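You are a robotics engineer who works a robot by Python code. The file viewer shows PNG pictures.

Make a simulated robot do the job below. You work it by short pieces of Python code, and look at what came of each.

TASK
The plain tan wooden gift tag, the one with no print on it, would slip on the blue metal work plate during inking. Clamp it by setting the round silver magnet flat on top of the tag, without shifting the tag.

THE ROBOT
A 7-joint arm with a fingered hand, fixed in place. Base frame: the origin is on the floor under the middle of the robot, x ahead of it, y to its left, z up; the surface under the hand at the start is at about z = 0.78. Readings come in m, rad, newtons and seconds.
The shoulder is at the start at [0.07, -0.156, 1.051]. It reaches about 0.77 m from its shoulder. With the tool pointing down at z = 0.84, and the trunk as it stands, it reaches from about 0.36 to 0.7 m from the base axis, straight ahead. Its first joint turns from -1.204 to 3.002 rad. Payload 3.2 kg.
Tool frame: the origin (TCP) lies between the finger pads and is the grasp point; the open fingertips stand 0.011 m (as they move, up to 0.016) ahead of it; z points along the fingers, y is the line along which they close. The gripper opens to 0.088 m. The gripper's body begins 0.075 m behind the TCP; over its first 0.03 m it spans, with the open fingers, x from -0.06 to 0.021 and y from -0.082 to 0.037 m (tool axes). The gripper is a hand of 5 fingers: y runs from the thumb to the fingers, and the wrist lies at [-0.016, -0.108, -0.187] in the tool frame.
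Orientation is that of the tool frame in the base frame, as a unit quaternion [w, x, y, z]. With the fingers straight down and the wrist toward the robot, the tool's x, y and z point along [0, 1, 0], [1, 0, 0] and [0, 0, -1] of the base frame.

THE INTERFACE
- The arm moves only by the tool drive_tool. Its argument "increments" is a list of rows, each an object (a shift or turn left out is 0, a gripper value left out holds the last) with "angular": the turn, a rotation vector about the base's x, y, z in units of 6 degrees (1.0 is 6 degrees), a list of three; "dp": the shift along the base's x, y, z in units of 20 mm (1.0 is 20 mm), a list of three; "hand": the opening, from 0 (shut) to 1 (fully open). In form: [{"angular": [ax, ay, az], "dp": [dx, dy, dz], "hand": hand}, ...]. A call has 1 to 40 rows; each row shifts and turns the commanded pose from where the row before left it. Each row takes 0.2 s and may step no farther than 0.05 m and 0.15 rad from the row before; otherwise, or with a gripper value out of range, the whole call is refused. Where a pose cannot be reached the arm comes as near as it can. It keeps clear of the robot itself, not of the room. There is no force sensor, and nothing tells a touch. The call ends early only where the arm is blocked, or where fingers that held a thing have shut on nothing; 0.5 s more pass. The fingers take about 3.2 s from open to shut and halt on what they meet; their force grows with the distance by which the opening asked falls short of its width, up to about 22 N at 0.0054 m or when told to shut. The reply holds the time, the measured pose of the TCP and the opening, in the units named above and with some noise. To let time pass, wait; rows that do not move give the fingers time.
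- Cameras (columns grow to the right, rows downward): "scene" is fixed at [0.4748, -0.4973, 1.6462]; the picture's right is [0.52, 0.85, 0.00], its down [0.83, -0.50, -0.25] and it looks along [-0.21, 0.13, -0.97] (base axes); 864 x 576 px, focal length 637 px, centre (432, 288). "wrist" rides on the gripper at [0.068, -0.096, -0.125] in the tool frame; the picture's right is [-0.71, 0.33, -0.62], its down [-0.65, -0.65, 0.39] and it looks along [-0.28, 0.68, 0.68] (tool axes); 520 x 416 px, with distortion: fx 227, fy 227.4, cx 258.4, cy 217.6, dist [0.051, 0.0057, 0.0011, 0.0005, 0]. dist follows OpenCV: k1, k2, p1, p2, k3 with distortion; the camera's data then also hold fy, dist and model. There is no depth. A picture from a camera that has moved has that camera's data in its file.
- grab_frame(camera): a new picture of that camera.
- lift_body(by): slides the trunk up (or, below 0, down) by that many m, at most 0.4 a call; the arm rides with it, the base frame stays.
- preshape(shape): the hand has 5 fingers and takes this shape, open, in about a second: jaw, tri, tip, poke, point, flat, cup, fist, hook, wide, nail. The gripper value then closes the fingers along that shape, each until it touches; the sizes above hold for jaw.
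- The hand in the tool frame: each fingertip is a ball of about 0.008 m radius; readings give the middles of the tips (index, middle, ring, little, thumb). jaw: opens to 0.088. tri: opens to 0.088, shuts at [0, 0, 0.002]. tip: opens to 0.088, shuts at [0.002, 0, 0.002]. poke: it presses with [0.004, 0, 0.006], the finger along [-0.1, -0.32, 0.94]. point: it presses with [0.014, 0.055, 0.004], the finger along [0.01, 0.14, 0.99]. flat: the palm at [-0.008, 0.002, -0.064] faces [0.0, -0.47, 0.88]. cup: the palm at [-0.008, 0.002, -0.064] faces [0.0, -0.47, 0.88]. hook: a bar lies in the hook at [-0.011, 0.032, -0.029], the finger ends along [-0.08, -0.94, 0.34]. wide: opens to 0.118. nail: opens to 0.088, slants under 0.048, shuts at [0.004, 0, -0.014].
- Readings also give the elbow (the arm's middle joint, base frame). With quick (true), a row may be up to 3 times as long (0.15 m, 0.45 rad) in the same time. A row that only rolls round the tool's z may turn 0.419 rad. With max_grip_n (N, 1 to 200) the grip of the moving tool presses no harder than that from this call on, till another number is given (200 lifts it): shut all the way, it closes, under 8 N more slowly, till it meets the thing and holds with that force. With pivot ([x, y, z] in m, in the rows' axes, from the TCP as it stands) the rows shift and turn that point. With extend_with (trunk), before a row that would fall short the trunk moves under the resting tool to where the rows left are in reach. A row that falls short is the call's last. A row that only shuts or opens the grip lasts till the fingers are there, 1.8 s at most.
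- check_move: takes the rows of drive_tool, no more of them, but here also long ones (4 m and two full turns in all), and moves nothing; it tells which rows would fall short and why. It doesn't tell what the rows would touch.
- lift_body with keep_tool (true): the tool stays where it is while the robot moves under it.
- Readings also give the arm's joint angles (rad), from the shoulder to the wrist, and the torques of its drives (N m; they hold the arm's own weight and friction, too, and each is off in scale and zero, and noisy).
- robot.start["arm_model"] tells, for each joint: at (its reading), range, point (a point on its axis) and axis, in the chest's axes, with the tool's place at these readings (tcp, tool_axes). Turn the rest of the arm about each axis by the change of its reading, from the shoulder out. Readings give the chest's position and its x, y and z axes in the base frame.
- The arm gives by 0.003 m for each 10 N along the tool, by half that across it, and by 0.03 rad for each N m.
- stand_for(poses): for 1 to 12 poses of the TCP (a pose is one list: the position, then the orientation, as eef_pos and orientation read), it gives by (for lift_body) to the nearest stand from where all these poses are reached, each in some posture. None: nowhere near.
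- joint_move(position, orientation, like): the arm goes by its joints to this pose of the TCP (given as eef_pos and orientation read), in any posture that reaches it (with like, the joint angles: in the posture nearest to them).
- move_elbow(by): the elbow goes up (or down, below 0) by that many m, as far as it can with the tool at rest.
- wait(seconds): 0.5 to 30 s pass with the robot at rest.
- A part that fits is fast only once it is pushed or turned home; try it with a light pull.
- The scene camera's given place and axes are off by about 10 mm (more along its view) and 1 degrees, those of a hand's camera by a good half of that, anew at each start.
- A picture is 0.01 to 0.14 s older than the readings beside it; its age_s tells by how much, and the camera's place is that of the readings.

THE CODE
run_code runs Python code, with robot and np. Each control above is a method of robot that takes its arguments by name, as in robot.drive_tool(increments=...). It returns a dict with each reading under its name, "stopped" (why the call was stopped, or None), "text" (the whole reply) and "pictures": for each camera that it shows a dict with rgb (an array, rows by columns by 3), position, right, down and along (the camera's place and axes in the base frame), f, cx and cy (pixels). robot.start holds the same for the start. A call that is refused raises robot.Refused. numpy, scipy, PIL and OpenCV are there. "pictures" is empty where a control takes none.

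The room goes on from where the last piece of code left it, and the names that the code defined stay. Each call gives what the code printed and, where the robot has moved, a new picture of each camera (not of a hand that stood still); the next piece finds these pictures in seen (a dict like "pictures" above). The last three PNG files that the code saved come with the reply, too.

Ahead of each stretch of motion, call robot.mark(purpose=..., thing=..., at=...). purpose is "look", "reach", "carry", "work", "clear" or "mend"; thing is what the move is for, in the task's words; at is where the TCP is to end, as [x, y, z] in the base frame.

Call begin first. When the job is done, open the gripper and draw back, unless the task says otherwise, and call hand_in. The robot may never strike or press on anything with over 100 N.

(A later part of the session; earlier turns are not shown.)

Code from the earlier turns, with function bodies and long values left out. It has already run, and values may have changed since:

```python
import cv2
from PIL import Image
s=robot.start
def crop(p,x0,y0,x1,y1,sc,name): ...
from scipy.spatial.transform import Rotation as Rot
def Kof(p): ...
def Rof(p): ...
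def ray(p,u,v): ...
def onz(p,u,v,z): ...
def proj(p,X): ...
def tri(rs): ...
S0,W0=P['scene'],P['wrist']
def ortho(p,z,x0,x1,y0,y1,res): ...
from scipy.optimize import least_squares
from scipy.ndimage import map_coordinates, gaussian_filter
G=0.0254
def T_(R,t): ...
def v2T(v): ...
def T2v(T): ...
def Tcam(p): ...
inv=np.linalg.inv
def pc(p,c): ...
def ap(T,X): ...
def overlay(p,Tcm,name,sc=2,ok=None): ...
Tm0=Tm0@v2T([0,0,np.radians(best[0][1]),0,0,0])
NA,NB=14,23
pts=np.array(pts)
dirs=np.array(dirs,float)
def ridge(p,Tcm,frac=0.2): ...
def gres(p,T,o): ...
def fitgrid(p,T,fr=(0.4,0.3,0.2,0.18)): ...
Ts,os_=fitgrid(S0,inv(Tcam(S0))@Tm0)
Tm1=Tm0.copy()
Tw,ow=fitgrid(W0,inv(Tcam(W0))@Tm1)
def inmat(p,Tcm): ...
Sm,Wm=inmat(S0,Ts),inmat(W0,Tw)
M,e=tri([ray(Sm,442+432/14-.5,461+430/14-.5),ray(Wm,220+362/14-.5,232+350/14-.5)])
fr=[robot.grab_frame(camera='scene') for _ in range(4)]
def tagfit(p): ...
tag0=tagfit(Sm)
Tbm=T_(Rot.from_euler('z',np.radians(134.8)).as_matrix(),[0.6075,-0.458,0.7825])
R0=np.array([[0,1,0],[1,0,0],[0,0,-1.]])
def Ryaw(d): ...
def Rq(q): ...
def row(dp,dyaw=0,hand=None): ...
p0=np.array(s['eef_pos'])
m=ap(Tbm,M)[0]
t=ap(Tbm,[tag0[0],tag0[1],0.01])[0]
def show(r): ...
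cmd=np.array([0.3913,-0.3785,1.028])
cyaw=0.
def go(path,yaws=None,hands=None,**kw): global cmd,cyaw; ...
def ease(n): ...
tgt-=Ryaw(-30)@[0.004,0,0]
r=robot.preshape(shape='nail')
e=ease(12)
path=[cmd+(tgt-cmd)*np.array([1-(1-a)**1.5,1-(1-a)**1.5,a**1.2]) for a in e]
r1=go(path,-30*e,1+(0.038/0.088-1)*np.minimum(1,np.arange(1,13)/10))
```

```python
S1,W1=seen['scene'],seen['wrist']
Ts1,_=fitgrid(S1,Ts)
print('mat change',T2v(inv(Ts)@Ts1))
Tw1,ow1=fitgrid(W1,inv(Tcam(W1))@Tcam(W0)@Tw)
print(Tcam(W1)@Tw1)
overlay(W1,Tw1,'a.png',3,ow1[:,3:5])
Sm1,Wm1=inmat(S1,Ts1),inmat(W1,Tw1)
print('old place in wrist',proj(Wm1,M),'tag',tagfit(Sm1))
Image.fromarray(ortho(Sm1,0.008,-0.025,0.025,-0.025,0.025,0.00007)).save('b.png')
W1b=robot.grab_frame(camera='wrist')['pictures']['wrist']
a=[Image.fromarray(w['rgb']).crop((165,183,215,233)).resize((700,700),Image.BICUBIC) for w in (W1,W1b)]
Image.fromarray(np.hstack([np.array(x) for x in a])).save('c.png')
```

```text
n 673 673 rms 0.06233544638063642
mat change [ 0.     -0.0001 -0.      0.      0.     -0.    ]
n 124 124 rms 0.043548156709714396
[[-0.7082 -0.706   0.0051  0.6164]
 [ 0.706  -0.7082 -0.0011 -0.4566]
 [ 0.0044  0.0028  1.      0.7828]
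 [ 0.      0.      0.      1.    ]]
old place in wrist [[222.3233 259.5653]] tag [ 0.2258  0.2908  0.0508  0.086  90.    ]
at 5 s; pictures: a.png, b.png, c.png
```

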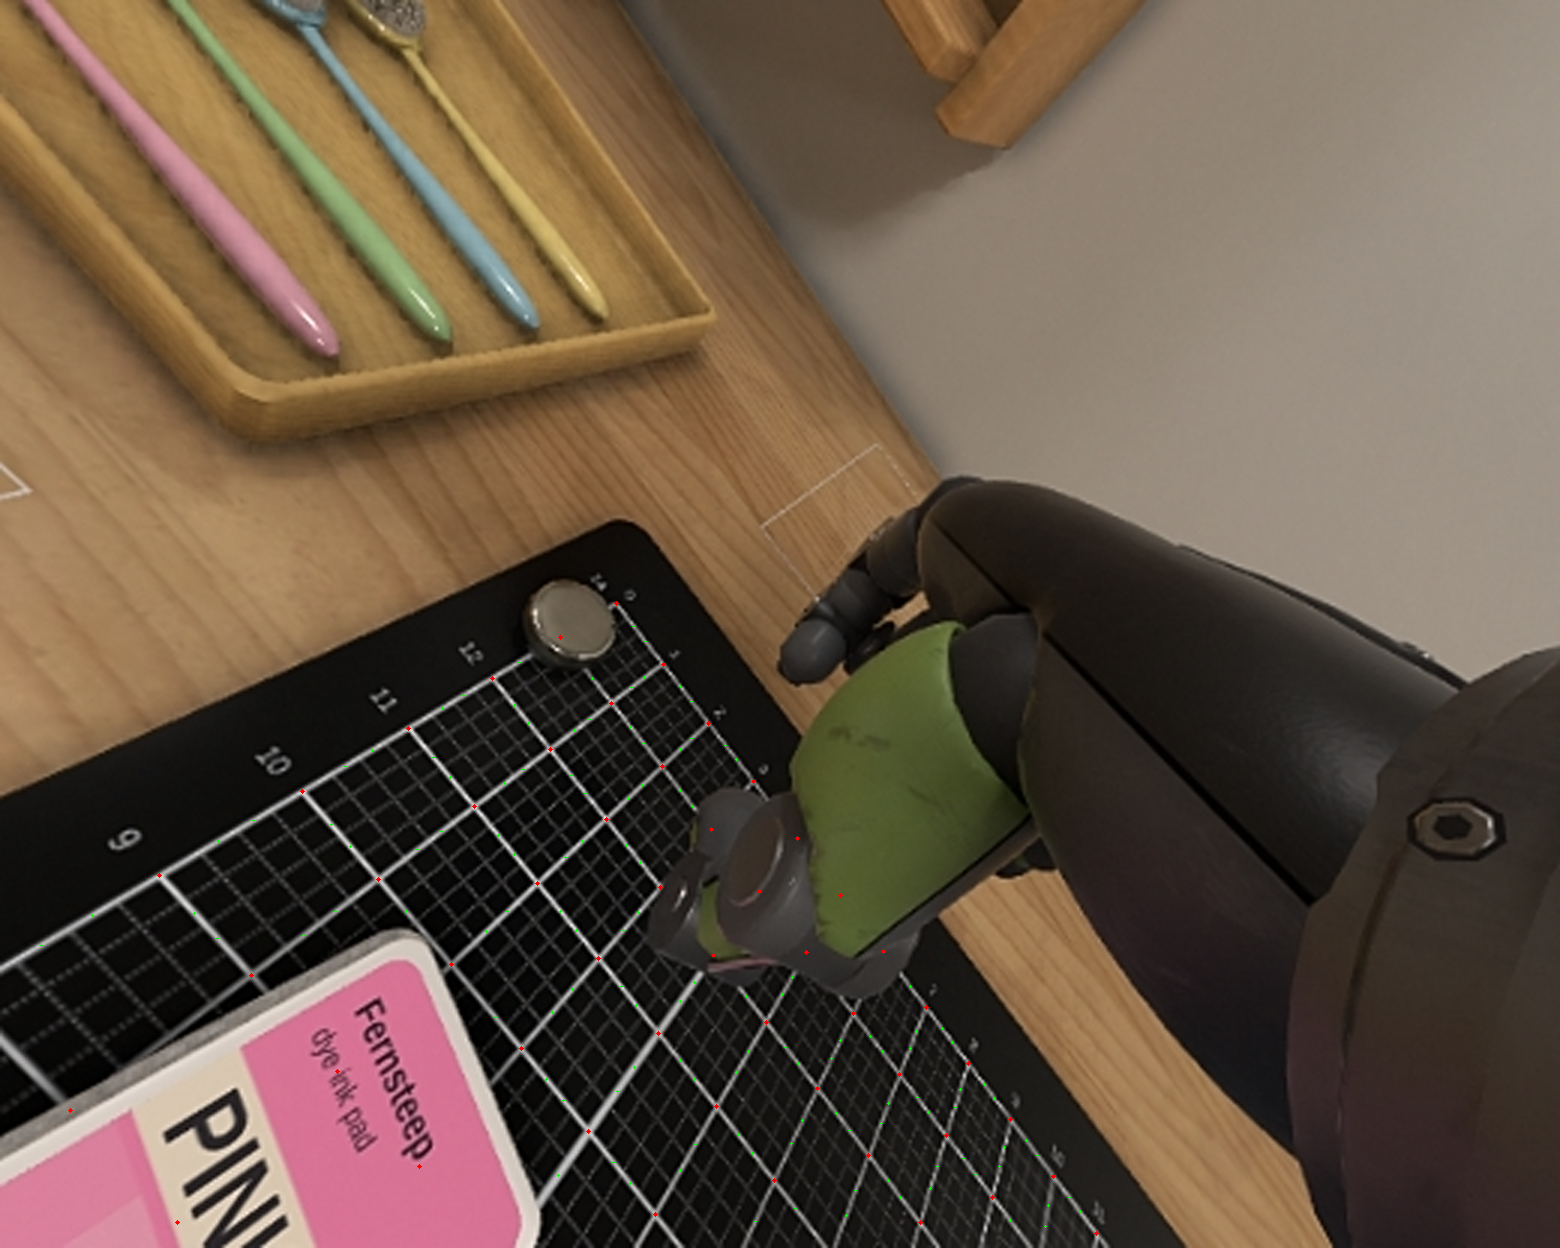

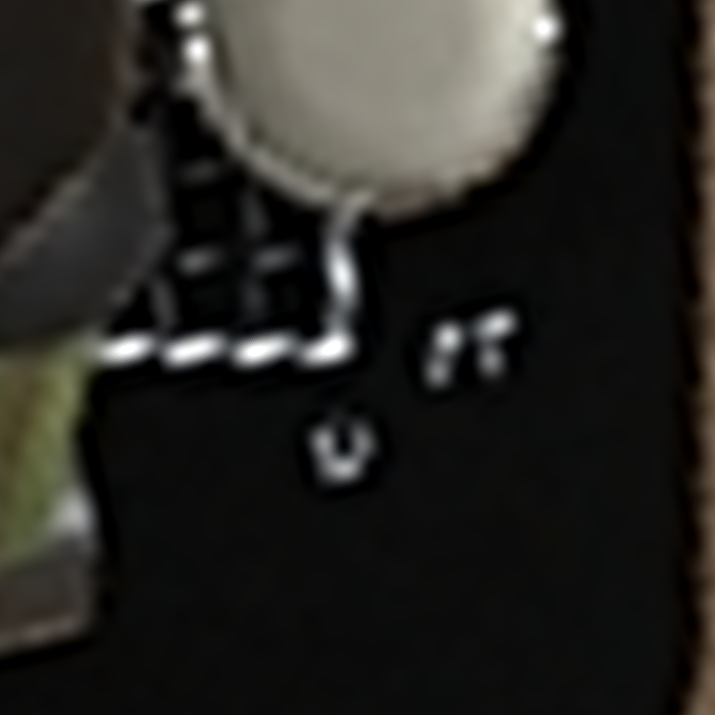

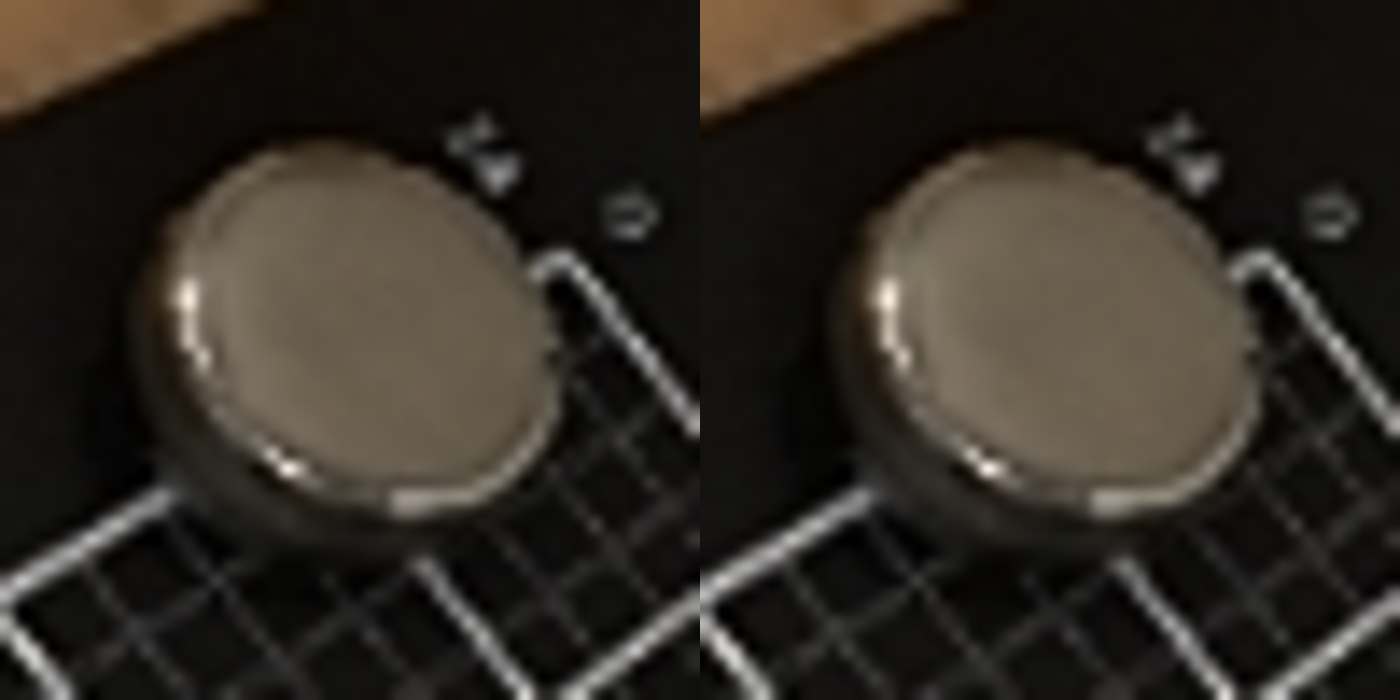

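```python
def Ttool(r): return T_(Rq(r['orientation']),r['eef_pos'])
print(inv(Ttool(s))@Tcam(W0));print(inv(Ttool(r1))@Tcam(W1));print(W1['position'],W1b['position'])
Ttc=v2T((T2v(inv(Ttool(s))@Tcam(W0))+T2v(inv(Ttool(r1))@Tcam(W1)))/2)
M1,e=tri([(Sm1['position'],(lambda d:d/np.linalg.norm(d))(np.array([0.0228,-0.0012,0.008])-Sm1['position'])),ray(Wm1,165+365/14-.5,183+330/14-.5)]);print(M1,e)
views=[(Tcam(W0),Tw),(Tcam(W1),Tw1)]
def he(views,tips=[]):
    def res(v):
        D=v2T(v[:6]);B=T_(Rot.from_euler('z',v[6]).as_matrix(),v[7:10])
        out=[v[:3]/0.008,v[3:6]/0.005]
        for Tn,Tc in views:
            E=T2v(inv(Tn@D)@B@inv(Tc));out+=[E[:3]/0.0015,E[3:]/0.0005]
        for X,uv in tips: out.append((pc(W0,ap(inv(Ttc@D),X))[0]-uv)/1.0)
        return np.concatenate(out)
    r=least_squares(res,np.r_[np.zeros(6),2.356,0.61,-0.457,0.783],x_scale=0.01)
    print('x',r.x,'\nsd',np.sqrt(np.diag(inv(r.jac.T@r.jac))),'\nres',r.fun.round(1))
    v=r.x;return v2T(v[:6]),T_(Rot.from_euler('z',v[6]).as_matrix(),v[7:10])
D,Tbm=he(views)
def tipsov(W,r,D,name,box=(190,170,310,350),sc=6):
    im=np.array(Image.fromarray(W['rgb']).crop(box).resize(((box[2]-box[0])*sc,(box[3]-box[1])*sc),Image.BICUBIC))
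    im=(255*(im/255.)**0.6).astype('u1')
    for DD,col in((np.eye(4),(255,0,0)),(D,(0,255,255))):
        for k in (0,1,4):
            c=ap(inv(Ttc@DD),r['fingertips'][k])[0];n=c/np.linalg.norm(c);a=np.cross(n,[0,1,0]);a/=np.linalg.norm(a);b=np.cross(n,a)
            th=np.linspace(0,6.283,40)[:,None]
            for u,v in pc(W,c+0.008*(np.cos(th)*a+np.sin(th)*b)): cv2.circle(im,(int((u+.5-box[0])*sc),int((v+.5-box[1])*sc)),1,col,-1)
    Image.fromarray(im).save(name)
tipsov(W0,s,D,'a.png');tipsov(W1,r1,D,'b.png');crop(S1,420,470,540,560,8,'c.png')
```

```text
[[-0.7083 -0.6473 -0.2816  0.0688]
 [ 0.3296 -0.656   0.6789 -0.0969]
 [-0.6242  0.3881  0.678  -0.1232]
 [ 0.      0.      0.      1.    ]]
[[-0.7066 -0.6503 -0.279   0.068 ]
 [ 0.3339 -0.6541  0.6787 -0.0946]
 [-0.6239  0.3865  0.6793 -0.1255]
 [ 0.      0.      0.      1.    ]]
[ 0.4955 -0.3697  0.9649] [ 0.4955 -0.3697  0.9649]
[ 0.0228 -0.0015  0.0073] [np.float64(0.00013859900278432463), np.float64(0.00013859900278431818)]
x [ 0.0045  0.0028  0.0024  0.0073  0.0069  0.0028  2.3567  0.6116 -0.4658
  0.7832] 
sd [0.0043 0.0028 0.0047 0.0034 0.0028 0.0039 0.0069 0.002  0.0026 0.005 ] 
res [ 0.6  0.3  0.3  1.5  1.4  0.6  0.8  0.2 -0.4  0.6 -0.4 -0.1 -0.7 -0.1
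  0.5 -0.5  0.6  0.2]
at 5 s; pictures: a.png, b.png, c.png
```

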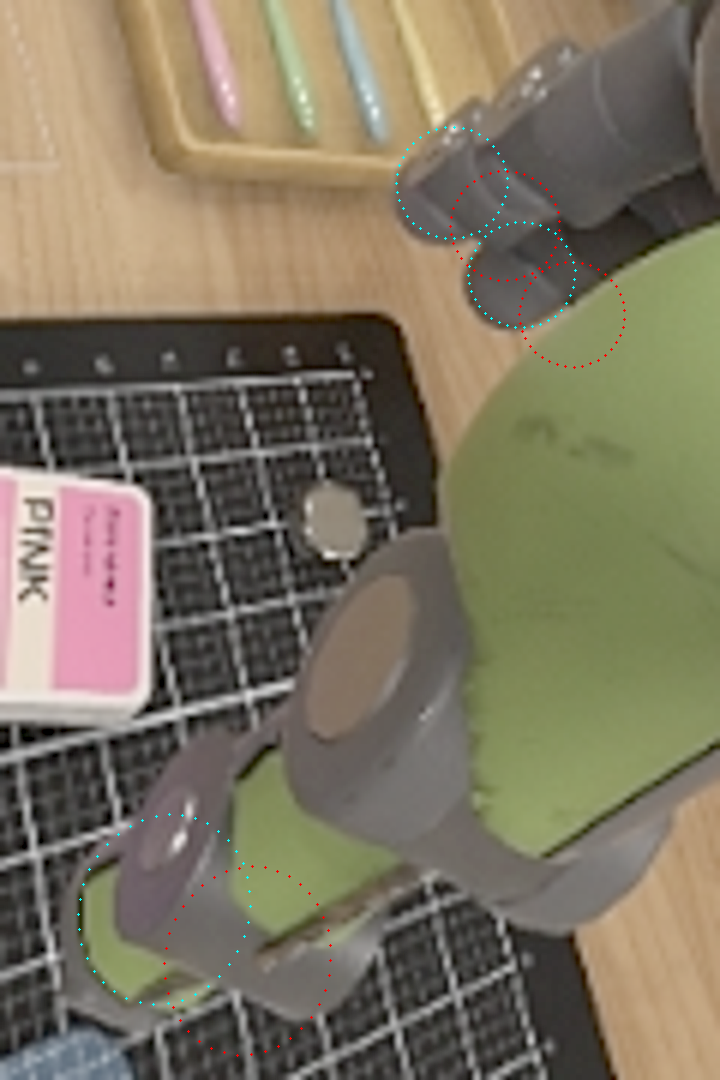

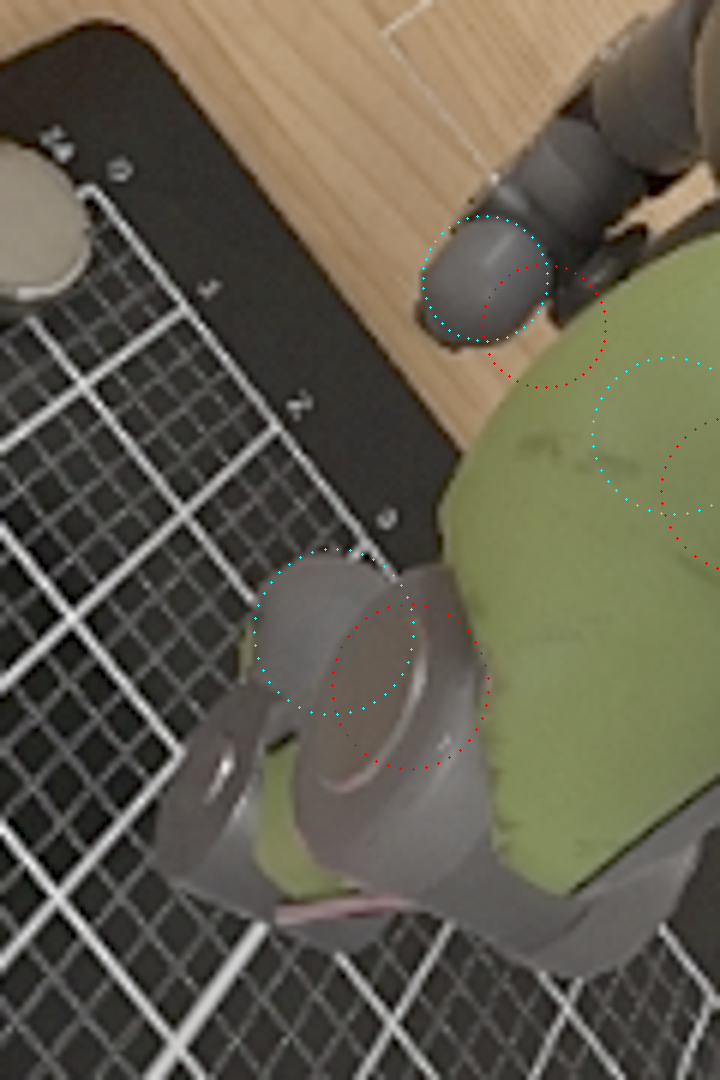

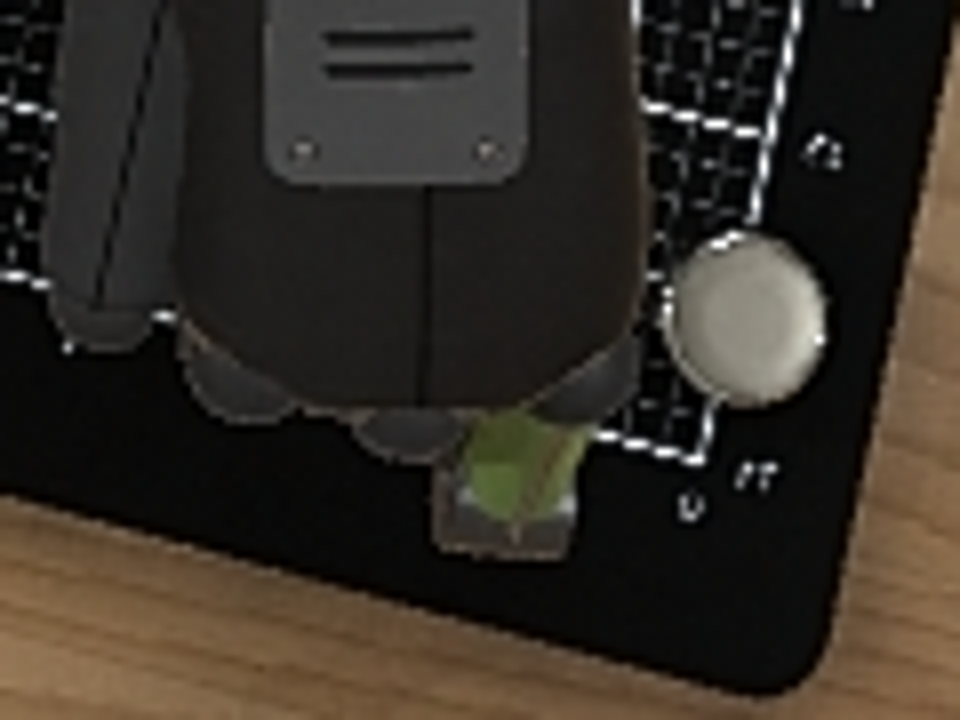

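```python
def bx(u,v): return np.array([190+u/6-.5,170+v/6-.5])
tips=[(s['fingertips'][0],bx(450,189)),(s['fingertips'][1],bx(517,280)),(r1['fingertips'][0],bx(485,281)),(r1['fingertips'][4],bx(331,635))]
D,Tbm=he(views,tips)
m=ap(Tbm,M1)[0];print(m)
tgt=m-Ryaw(-30)@[0.0035,0,0];tgt[2]=0.799
robot.mark(purpose='reach',thing='round silver magnet',at=[float(tgt[0]),float(tgt[1]),0.78])
path=[cmd+(tgt-cmd)*np.array([1-(1-a)**1.5,1-(1-a)**1.5,a**1.4]) for a in ease(7)]
r2=go(path);show(r2);print(cmd)
```

```text
x [ 0.0047  0.0027  0.0023  0.0077  0.0064  0.0022  2.3569  0.6117 -0.4655
  0.784 ] 
sd [0.0027 0.0019 0.0029 0.0005 0.0006 0.0018 0.0041 0.0009 0.0013 0.0014] 
res [ 0.6  0.3  0.3  1.5  1.3  0.4  0.8  0.2 -0.4  0.7 -0.4 -0.  -0.8 -0.1
  0.5 -0.5  0.6  0.1 -0.1 -0.3  0.4 -0.2 -0.4  0.3  0.1 -0. ]
[ 0.5967 -0.4484  0.7913]
stopped None
clock 6.2
eef_pos [0.5944, -0.4506, 0.801]
orientation [0.0, 0.866, 0.5, 0.0]
opening 0.0365
fingertips [[0.0034, 0.0273, -0.0125], [-0.0099, -0.0011, -0.04], [-0.0281, -0.0033, -0.0477], [-0.042, -0.0071, -0.0538], [0.003, -0.0272, -0.0132]]
joint angles [1.948, 1.054, 0.749, 1.129, -1.611, -0.675, 0.717]
joint torques [10.52, -2.88, 5.45, -2.06, -0.36, 0.65, 0.04]
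elbow [0.2049, -0.3589, 1.0812]
chest position [0.0013, -0.0011, 1.0505]
[ 0.5949 -0.4515  0.799 ]
at 6 s; pictures: scene, wrist
```

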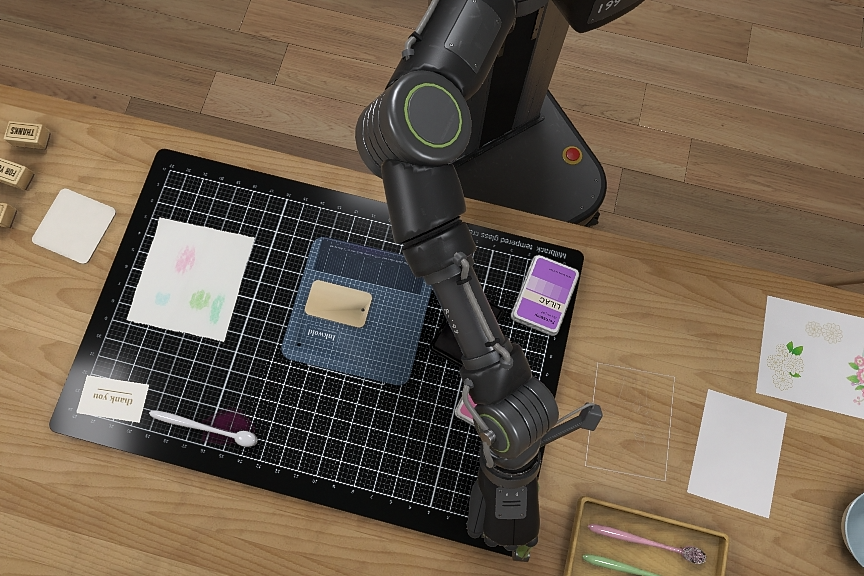

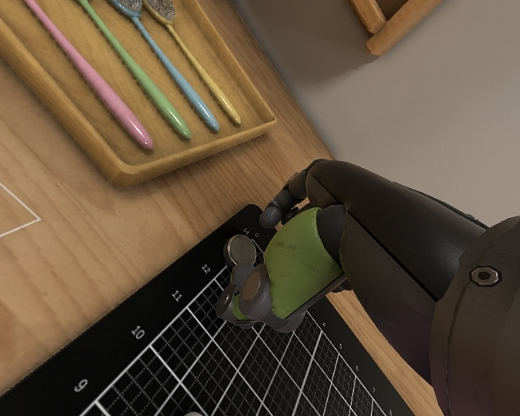

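```python
S2,W2=seen['scene'],seen['wrist']
Tw2,ow2=fitgrid(W2,inv(Tcam(W2)@D)@Tbm,(0.15,0.12,0.12))
print(Tcam(W2)@D@Tw2);print(inv(Ttool(r2))@Tcam(W2))
views.append((Tcam(W2),Tw2));D,Tbm=he(views,tips)
print('magnet top in tool',ap(Ttc@D@Tw2,M1),'base',ap(Tbm,M1))
def magov(W,Tcm,C,name,h=0.0078,box=(200,190,300,300),sc=8):
    im=np.array(Image.fromarray(W['rgb']).crop(box).resize(((box[2]-box[0])*sc,(box[3]-box[1])*sc),Image.BICUBIC));im=(255*(im/255.)**0.6).astype('u1')
    th=np.linspace(0,6.283,60)
    for z,col in((C[2],(0,255,255)),(C[2]-h,(255,0,0))):
        X=np.stack([C[0]+.0127*np.cos(th),C[1]+.0127*np.sin(th),z+0*th],1)
        for u,v in pc(W,ap(Tcm,X)): cv2.circle(im,(int((u+.5-box[0])*sc),int((v+.5-box[1])*sc)),1,col,-1)
    Image.fromarray(im).save(name)
magov(W2,Tw2,M1,'a.png',h=M1[2])
crop(S2,460,475,560,570,8,'b.png');crop(S0,440,225,550,385,6,'c.png')
```

```text
n 60 60 rms 0.029700609045196127
[[-0.7081 -0.7061 -0.0008  0.6117]
 [ 0.7061 -0.7081 -0.0006 -0.4665]
 [-0.0001 -0.001   1.      0.7852]
 [ 0.      0.      0.      1.    ]]
[[-0.7072 -0.6499 -0.2783  0.0671]
 [ 0.3347 -0.6545  0.678  -0.0958]
 [-0.6228  0.3863  0.6804 -0.1253]
 [ 0.      0.      0.      1.    ]]
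x [ 0.0026  0.004   0.0042  0.0075  0.0061  0.0023  2.354   0.6116 -0.4662
  0.7844] 
sd [0.0024 0.0016 0.0025 0.0004 0.0005 0.0018 0.0036 0.0009 0.0012 0.0013] 
res [ 0.3  0.5  0.5  1.5  1.2  0.5  1.   0.1 -0.3  1.4 -0.8 -0.4 -0.6 -0.2
  0.5  0.7  0.9 -0.1 -0.5  0.3 -0.1 -1.8  0.2  0.6 -0.2 -0.4  0.3 -0.3
 -0.5  0.3  0.2  0.1]
magnet top in tool [[0.0031 0.0016 0.0093]] base [[ 0.5966 -0.449   0.7916]]
at 6 s; pictures: a.png, b.png, c.png
```

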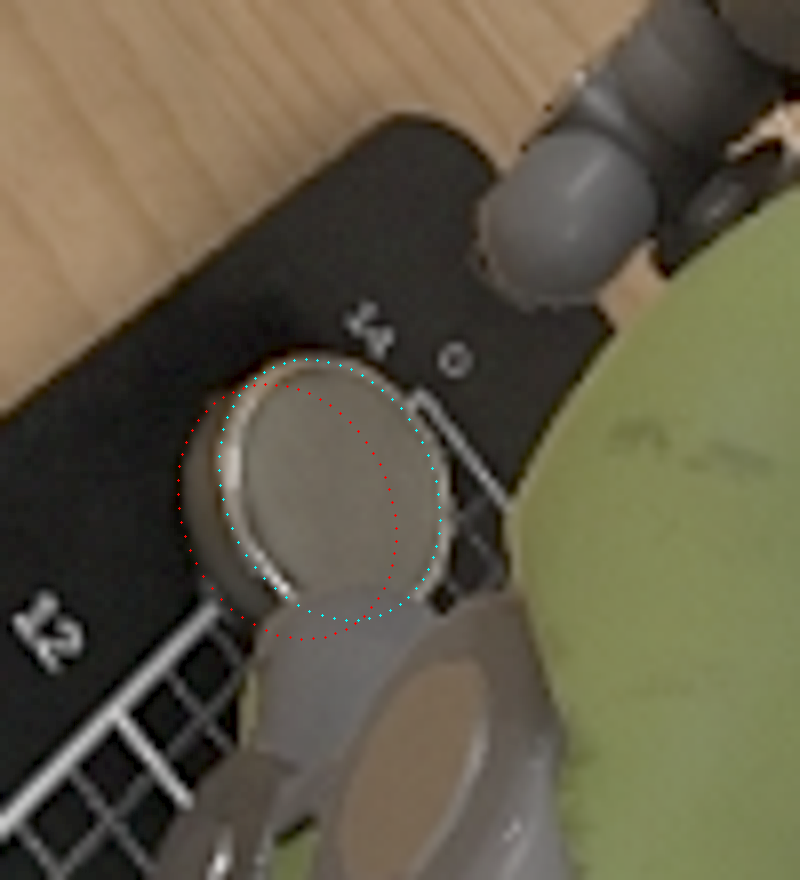

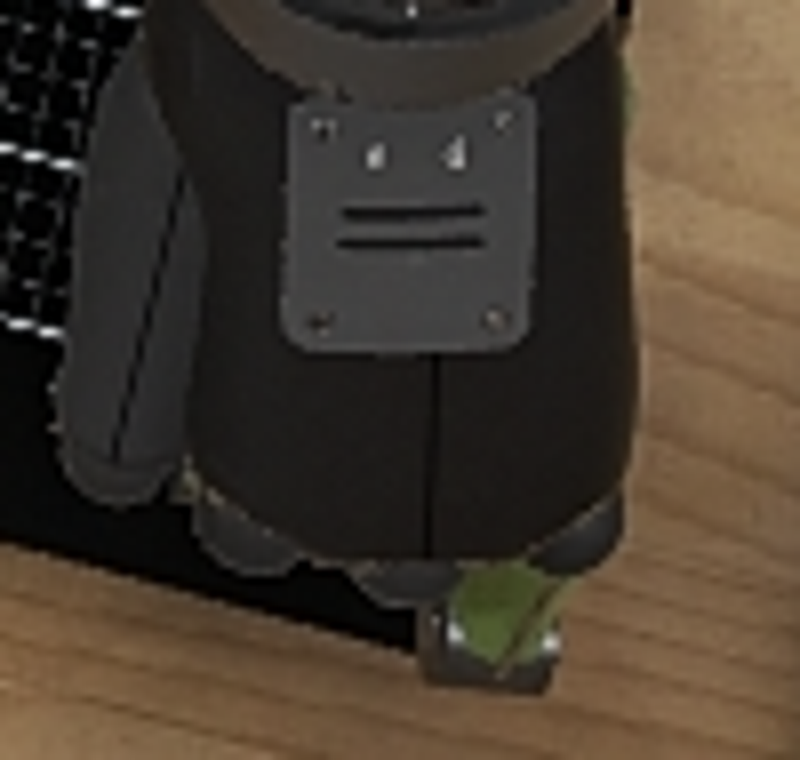

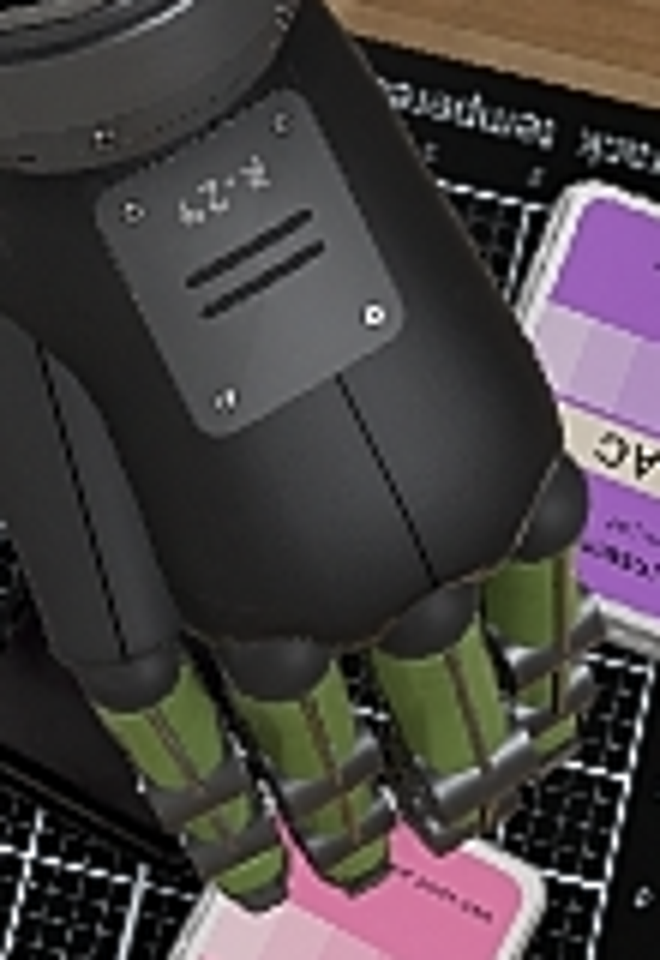

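```python
tgt=cmd+Ryaw(-30)@[-0.0004,0.0014,0];tgt[2]=0.7785
robot.mark(purpose='reach',thing='round silver magnet',at=[float(x) for x in tgt])
r3=go([cmd+(tgt-cmd)*a for a in (0.25,0.55,0.8,0.93,1)]);show(r3);print(cmd)
W3=robot.grab_frame(camera='wrist')['pictures']['wrist']
Tw3,ow3=fitgrid(W3,inv(Tcam(W3)@D)@Tbm,(0.15,0.12,0.12))
print(Tcam(W3)@D@Tw3);print('magnet top in tool',ap(Ttc@D@Tw3,M1))
magov(W3,Tw3,M1,'a.png',h=M1[2])
```

```text
stopped None
clock 7.7
eef_pos [0.5961, -0.4503, 0.7813]
orientation [0.0, 0.866, 0.5, 0.001]
opening 0.0372
fingertips [[0.0033, 0.0258, -0.0131], [-0.0099, -0.0011, -0.04], [-0.0281, -0.0033, -0.0477], [-0.042, -0.0071, -0.0538], [0.0019, -0.0267, -0.0139]]
joint angles [1.887, 1.025, 0.74, 1.091, -1.588, -0.618, 0.726]
joint torques [8.99, -3.02, 4.39, -1.9, -0.22, 0.35, -0.02]
elbow [0.2125, -0.3586, 1.0776]
chest position [0.0007, -0.0021, 1.0509]
[ 0.5959 -0.4525  0.7785]
n 53 53 rms 0.02844265585572414
[[-0.7053 -0.7089 -0.0013  0.6125]
 [ 0.7089 -0.7053  0.0002 -0.4661]
 [-0.001  -0.0008  1.      0.7857]
 [ 0.      0.      0.      1.    ]]
magnet top in tool [[ 0.0029 -0.0002 -0.0104]]
at 8 s; pictures: scene, wrist, a.png
```

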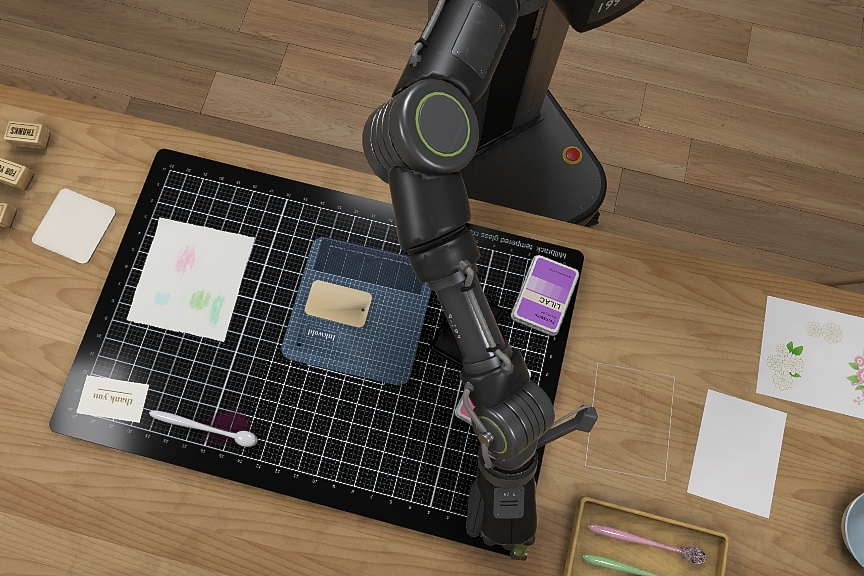

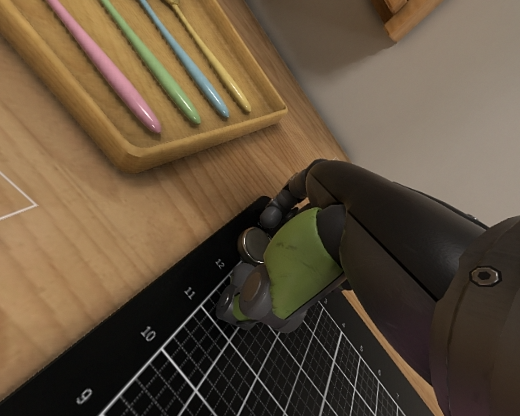

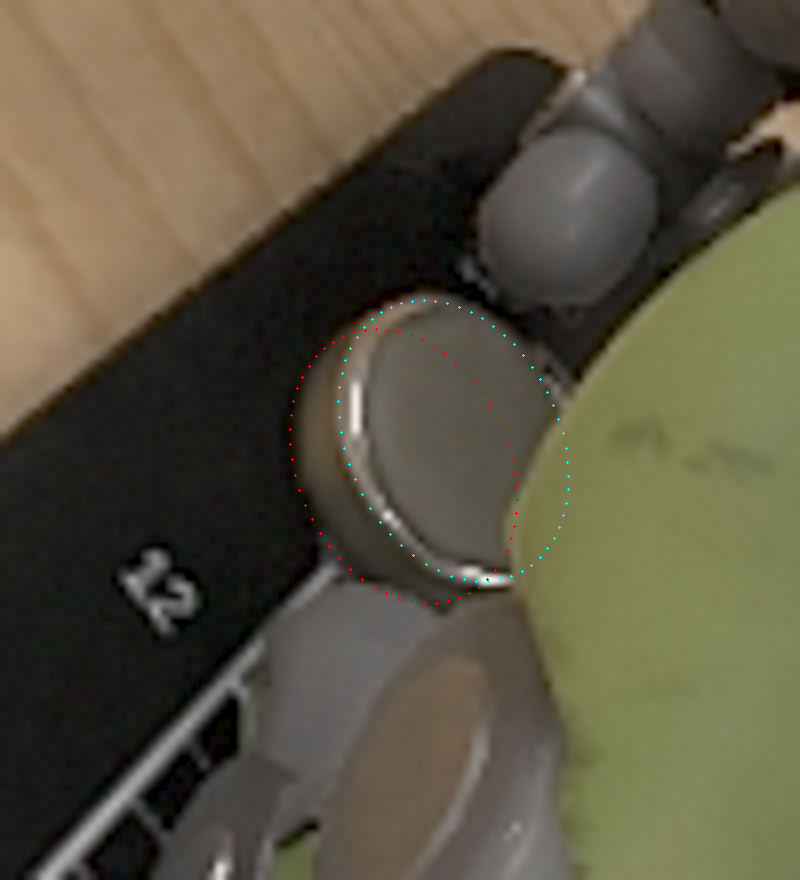

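```python
r4=robot.drive_tool(increments=[{'hand':0.0}],max_grip_n=5);show(r4);print(r4['text'])
W4=robot.grab_frame(camera='wrist')['pictures']['wrist']
Tw4,_=fitgrid(W4,Tw3,(0.15,0.12,0.12))
print('magnet top in tool',ap(Ttc@D@Tw4,M1))
magov(W4,Tw4,M1,'a.png',h=M1[2])
```

```text
stopped None
clock 9.3
eef_pos [0.5941, -0.4514, 0.7821]
orientation [-0.001, 0.866, 0.5, -0.001]
opening 0.0209
fingertips [[0.0049, 0.0176, -0.0132], [-0.0102, -0.0008, -0.0455], [-0.0277, -0.0036, -0.0511], [-0.0408, -0.0065, -0.0549], [0.003, -0.0196, -0.0141]]
joint angles [1.887, 1.025, 0.74, 1.091, -1.588, -0.62, 0.724]
joint torques [9.93, -2.26, 4.6, -1.8, -0.24, 0.47, 0.02]
elbow [0.2125, -0.3586, 1.0776]
chest position [0.0006, -0.0021, 1.0509]
clock: 9.3
eef_pos: [0.5941, -0.4514, 0.7821]
orientation: [-0.001, 0.866, 0.5, -0.001]
opening: 0.0209
shape: nail
fingertips: [[0.0049, 0.0176, -0.0132], [-0.0102, -0.0008, -0.0455], [-0.0277, -0.0036, -0.0511], [-0.0408, -0.0065, -0.0549], [0.003, -0.0196, -0.0141]]
joint angles: [1.887, 1.025, 0.74, 1.091, -1.588, -0.62, 0.724]
joint torques: [9.93, -2.26, 4.6, -1.8, -0.24, 0.47, 0.02]
elbow: [0.2125, -0.3586, 1.0776]
joints allow a turn about the tool's z of: [1.047, -0.175]
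trunk travel left (down, up): [-0.676, 0.164]
chest position: [0.0006, -0.0021, 1.0509]
chest axes: [[1.0, 0.0, -0.0001], [0.0, 1.0, 0.0016], [0.0001, -0.0016, 1.0]]
n 54 54 rms 0.028454826692563568
magnet top in tool [[ 0.0032  0.0003 -0.0108]]
at 9 s; pictures: scene, wrist, a.png
```

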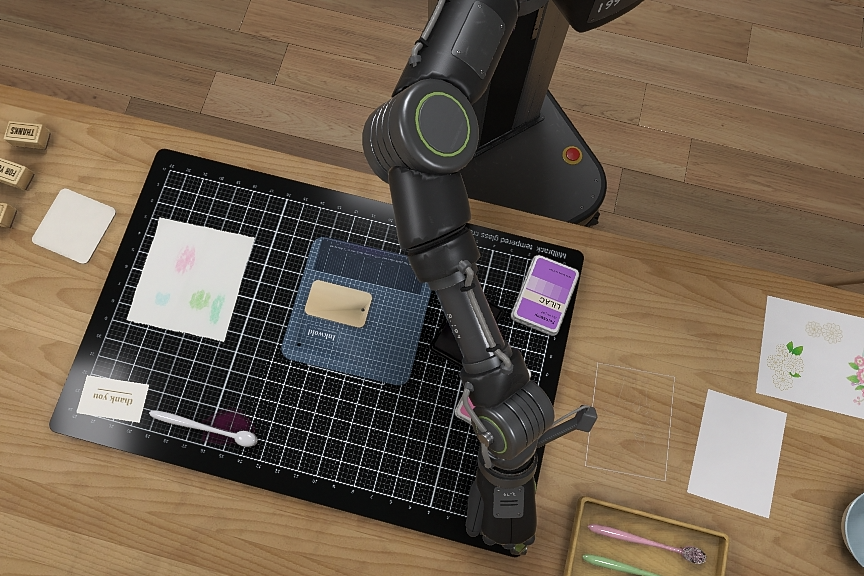

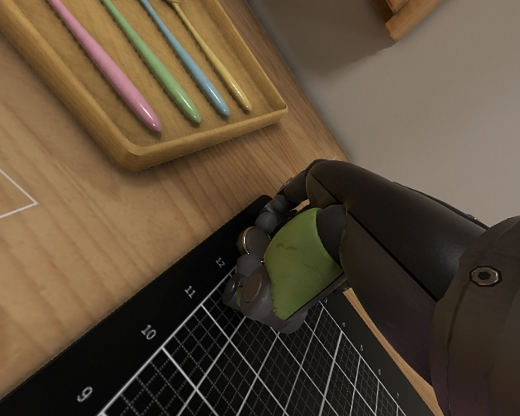

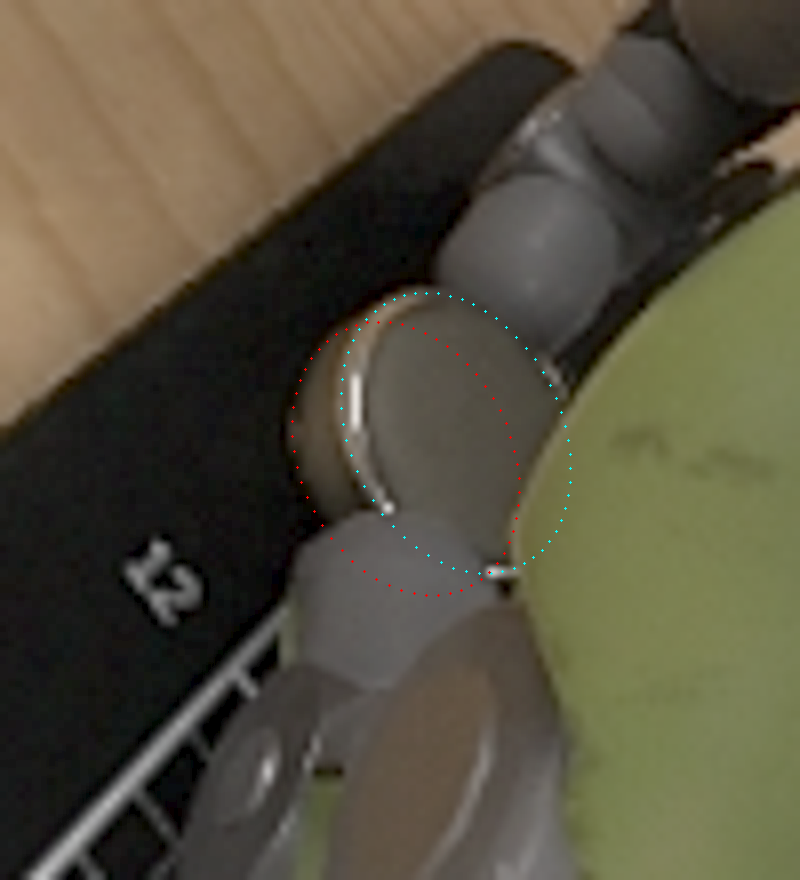

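```python
t=ap(Tbm,[tag0[0],tag0[1],0.005])[0];print(t)
robot.mark(purpose='carry',thing='round silver magnet',at=[float(t[0]),float(t[1]),0.787])
r5=go([cmd+[0,0,z] for z in (0.005,0.013,0.021,0.029,0.037)]);show(r5)
W5=robot.grab_frame(camera='wrist')['pictures']['wrist']
magov(W5,Tw4,M1,'a.png',h=M1[2])
for y2 in (-30,-45,-55):
    print(robot.check_move(increments=[row([-0.05,-0.01,0.03]),row(t+[0,0,.04]-cmd-[-0.05,-0.01,0.03],y2+30),row([0,0,-.045])])['text'])
```

```text
[ 0.2463 -0.5111  0.7894]
stopped None
clock 10.7
eef_pos [0.5949, -0.4515, 0.8164]
orientation [0.0, 0.866, 0.5, 0.0]
opening 0.0205
fingertips [[0.0049, 0.0176, -0.0132], [-0.01, -0.0003, -0.0495], [-0.028, -0.0041, -0.055], [-0.042, -0.0062, -0.0584], [0.0037, -0.0196, -0.0132]]
joint angles [1.991, 1.052, 0.735, 1.129, -1.588, -0.703, 0.693]
joint torques [10.94, -3.43, 5.85, -2.17, -0.18, 0.51, -0.04]
elbow [0.2037, -0.3637, 1.0866]
chest position [0.0012, -0.0025, 1.0509]
every row is in reach
fingertips at the last pose, as now bent (base frame): [[0.265, -0.514, 0.798], [0.242, -0.518, 0.834], [0.229, -0.532, 0.839], [0.22, -0.543, 0.843], [0.231, -0.497, 0.798]]
every row is in reach
fingertips at the last pose, as now bent (base frame): [[0.263, -0.519, 0.798], [0.239, -0.517, 0.834], [0.224, -0.527, 0.839], [0.212, -0.534, 0.843], [0.235, -0.493, 0.798]]
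every row is in reach
fingertips at the last pose, as now bent (base frame): [[0.261, -0.522, 0.798], [0.238, -0.515, 0.834], [0.221, -0.522, 0.839], [0.208, -0.528, 0.843], [0.238, -0.492, 0.798]]
at 11 s; pictures: scene, wrist, a.png
```

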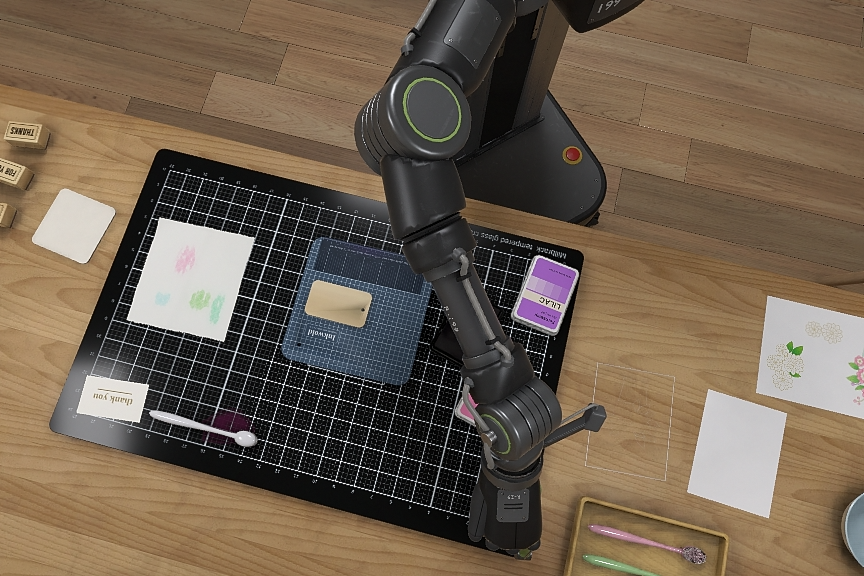

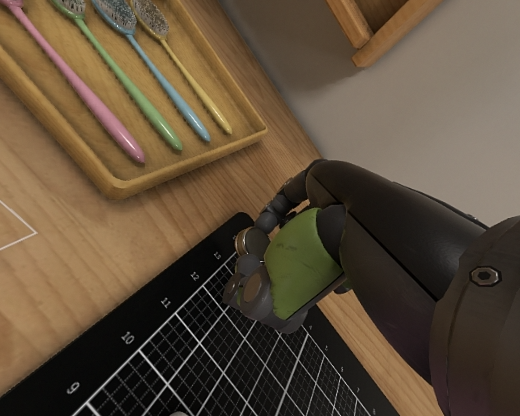

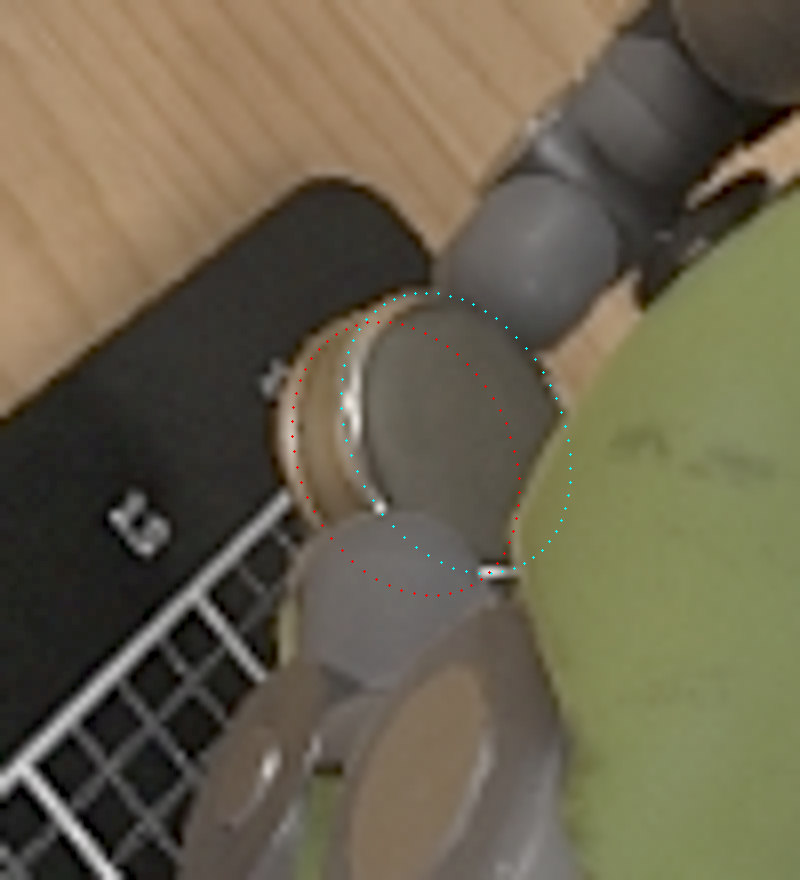

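```python
print(tagfit(inmat(seen['scene'],Ts)))
tgt=t-Ryaw(-45)@[0.0035,0,0];tgt[2]=0.822
robot.mark(purpose='carry',thing='round silver magnet',at=[float(tgt[0]),float(tgt[1]),0.787])
n=15;e=ease(n);u=np.arange(1,n+1)/n
path=[cmd+(tgt-cmd)*a+[0,0,0.04*np.sin(np.pi*b)] for a,b in zip(e,u)]
r6=go(path,-30-15*e);show(r6);print(cmd)
W6=robot.grab_frame(camera='wrist')['pictures']['wrist']
magov(W6,Tw4,M1,'a.png',h=M1[2])
Tw6,ow6=fitgrid(W6,inv(Tcam(W6)@D)@Tbm,(0.2,0.15,0.12,0.12));print(Tcam(W6)@D@Tw6)
overlay(W6,Tw6,'b.png',3,ow6[:,3:5])
```

```text
[ 0.2258  0.2907  0.0508  0.0862 90.    ]
stopped None
clock 14.9
eef_pos [0.2428, -0.5123, 0.8213]
orientation [-0.001, 0.924, 0.383, 0.002]
opening 0.0205
fingertips [[0.0049, 0.0176, -0.0132], [-0.01, -0.0003, -0.0495], [-0.028, -0.0041, -0.055], [-0.042, -0.0062, -0.0584], [0.0037, -0.0196, -0.0132]]
joint angles [1.735, 2.555, 1.384, 2.192, -2.04, -0.995, 0.524]
joint torques [-1.39, -1.81, 6.55, 1.24, -0.36, 0.66, 0.03]
elbow [-0.1176, -0.3154, 1.0137]
chest position [-0.0016, -0.0023, 1.0508]
[ 0.2439 -0.5136  0.822 ]
n 257 257 rms 0.07939558980568247
[[-0.706  -0.7082 -0.0009  0.6129]
 [ 0.7082 -0.706   0.0019 -0.4655]
 [-0.0019  0.0007  1.      0.7839]
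 [ 0.      0.      0.      1.    ]]
at 15 s; pictures: scene, wrist, a.png, b.png
```

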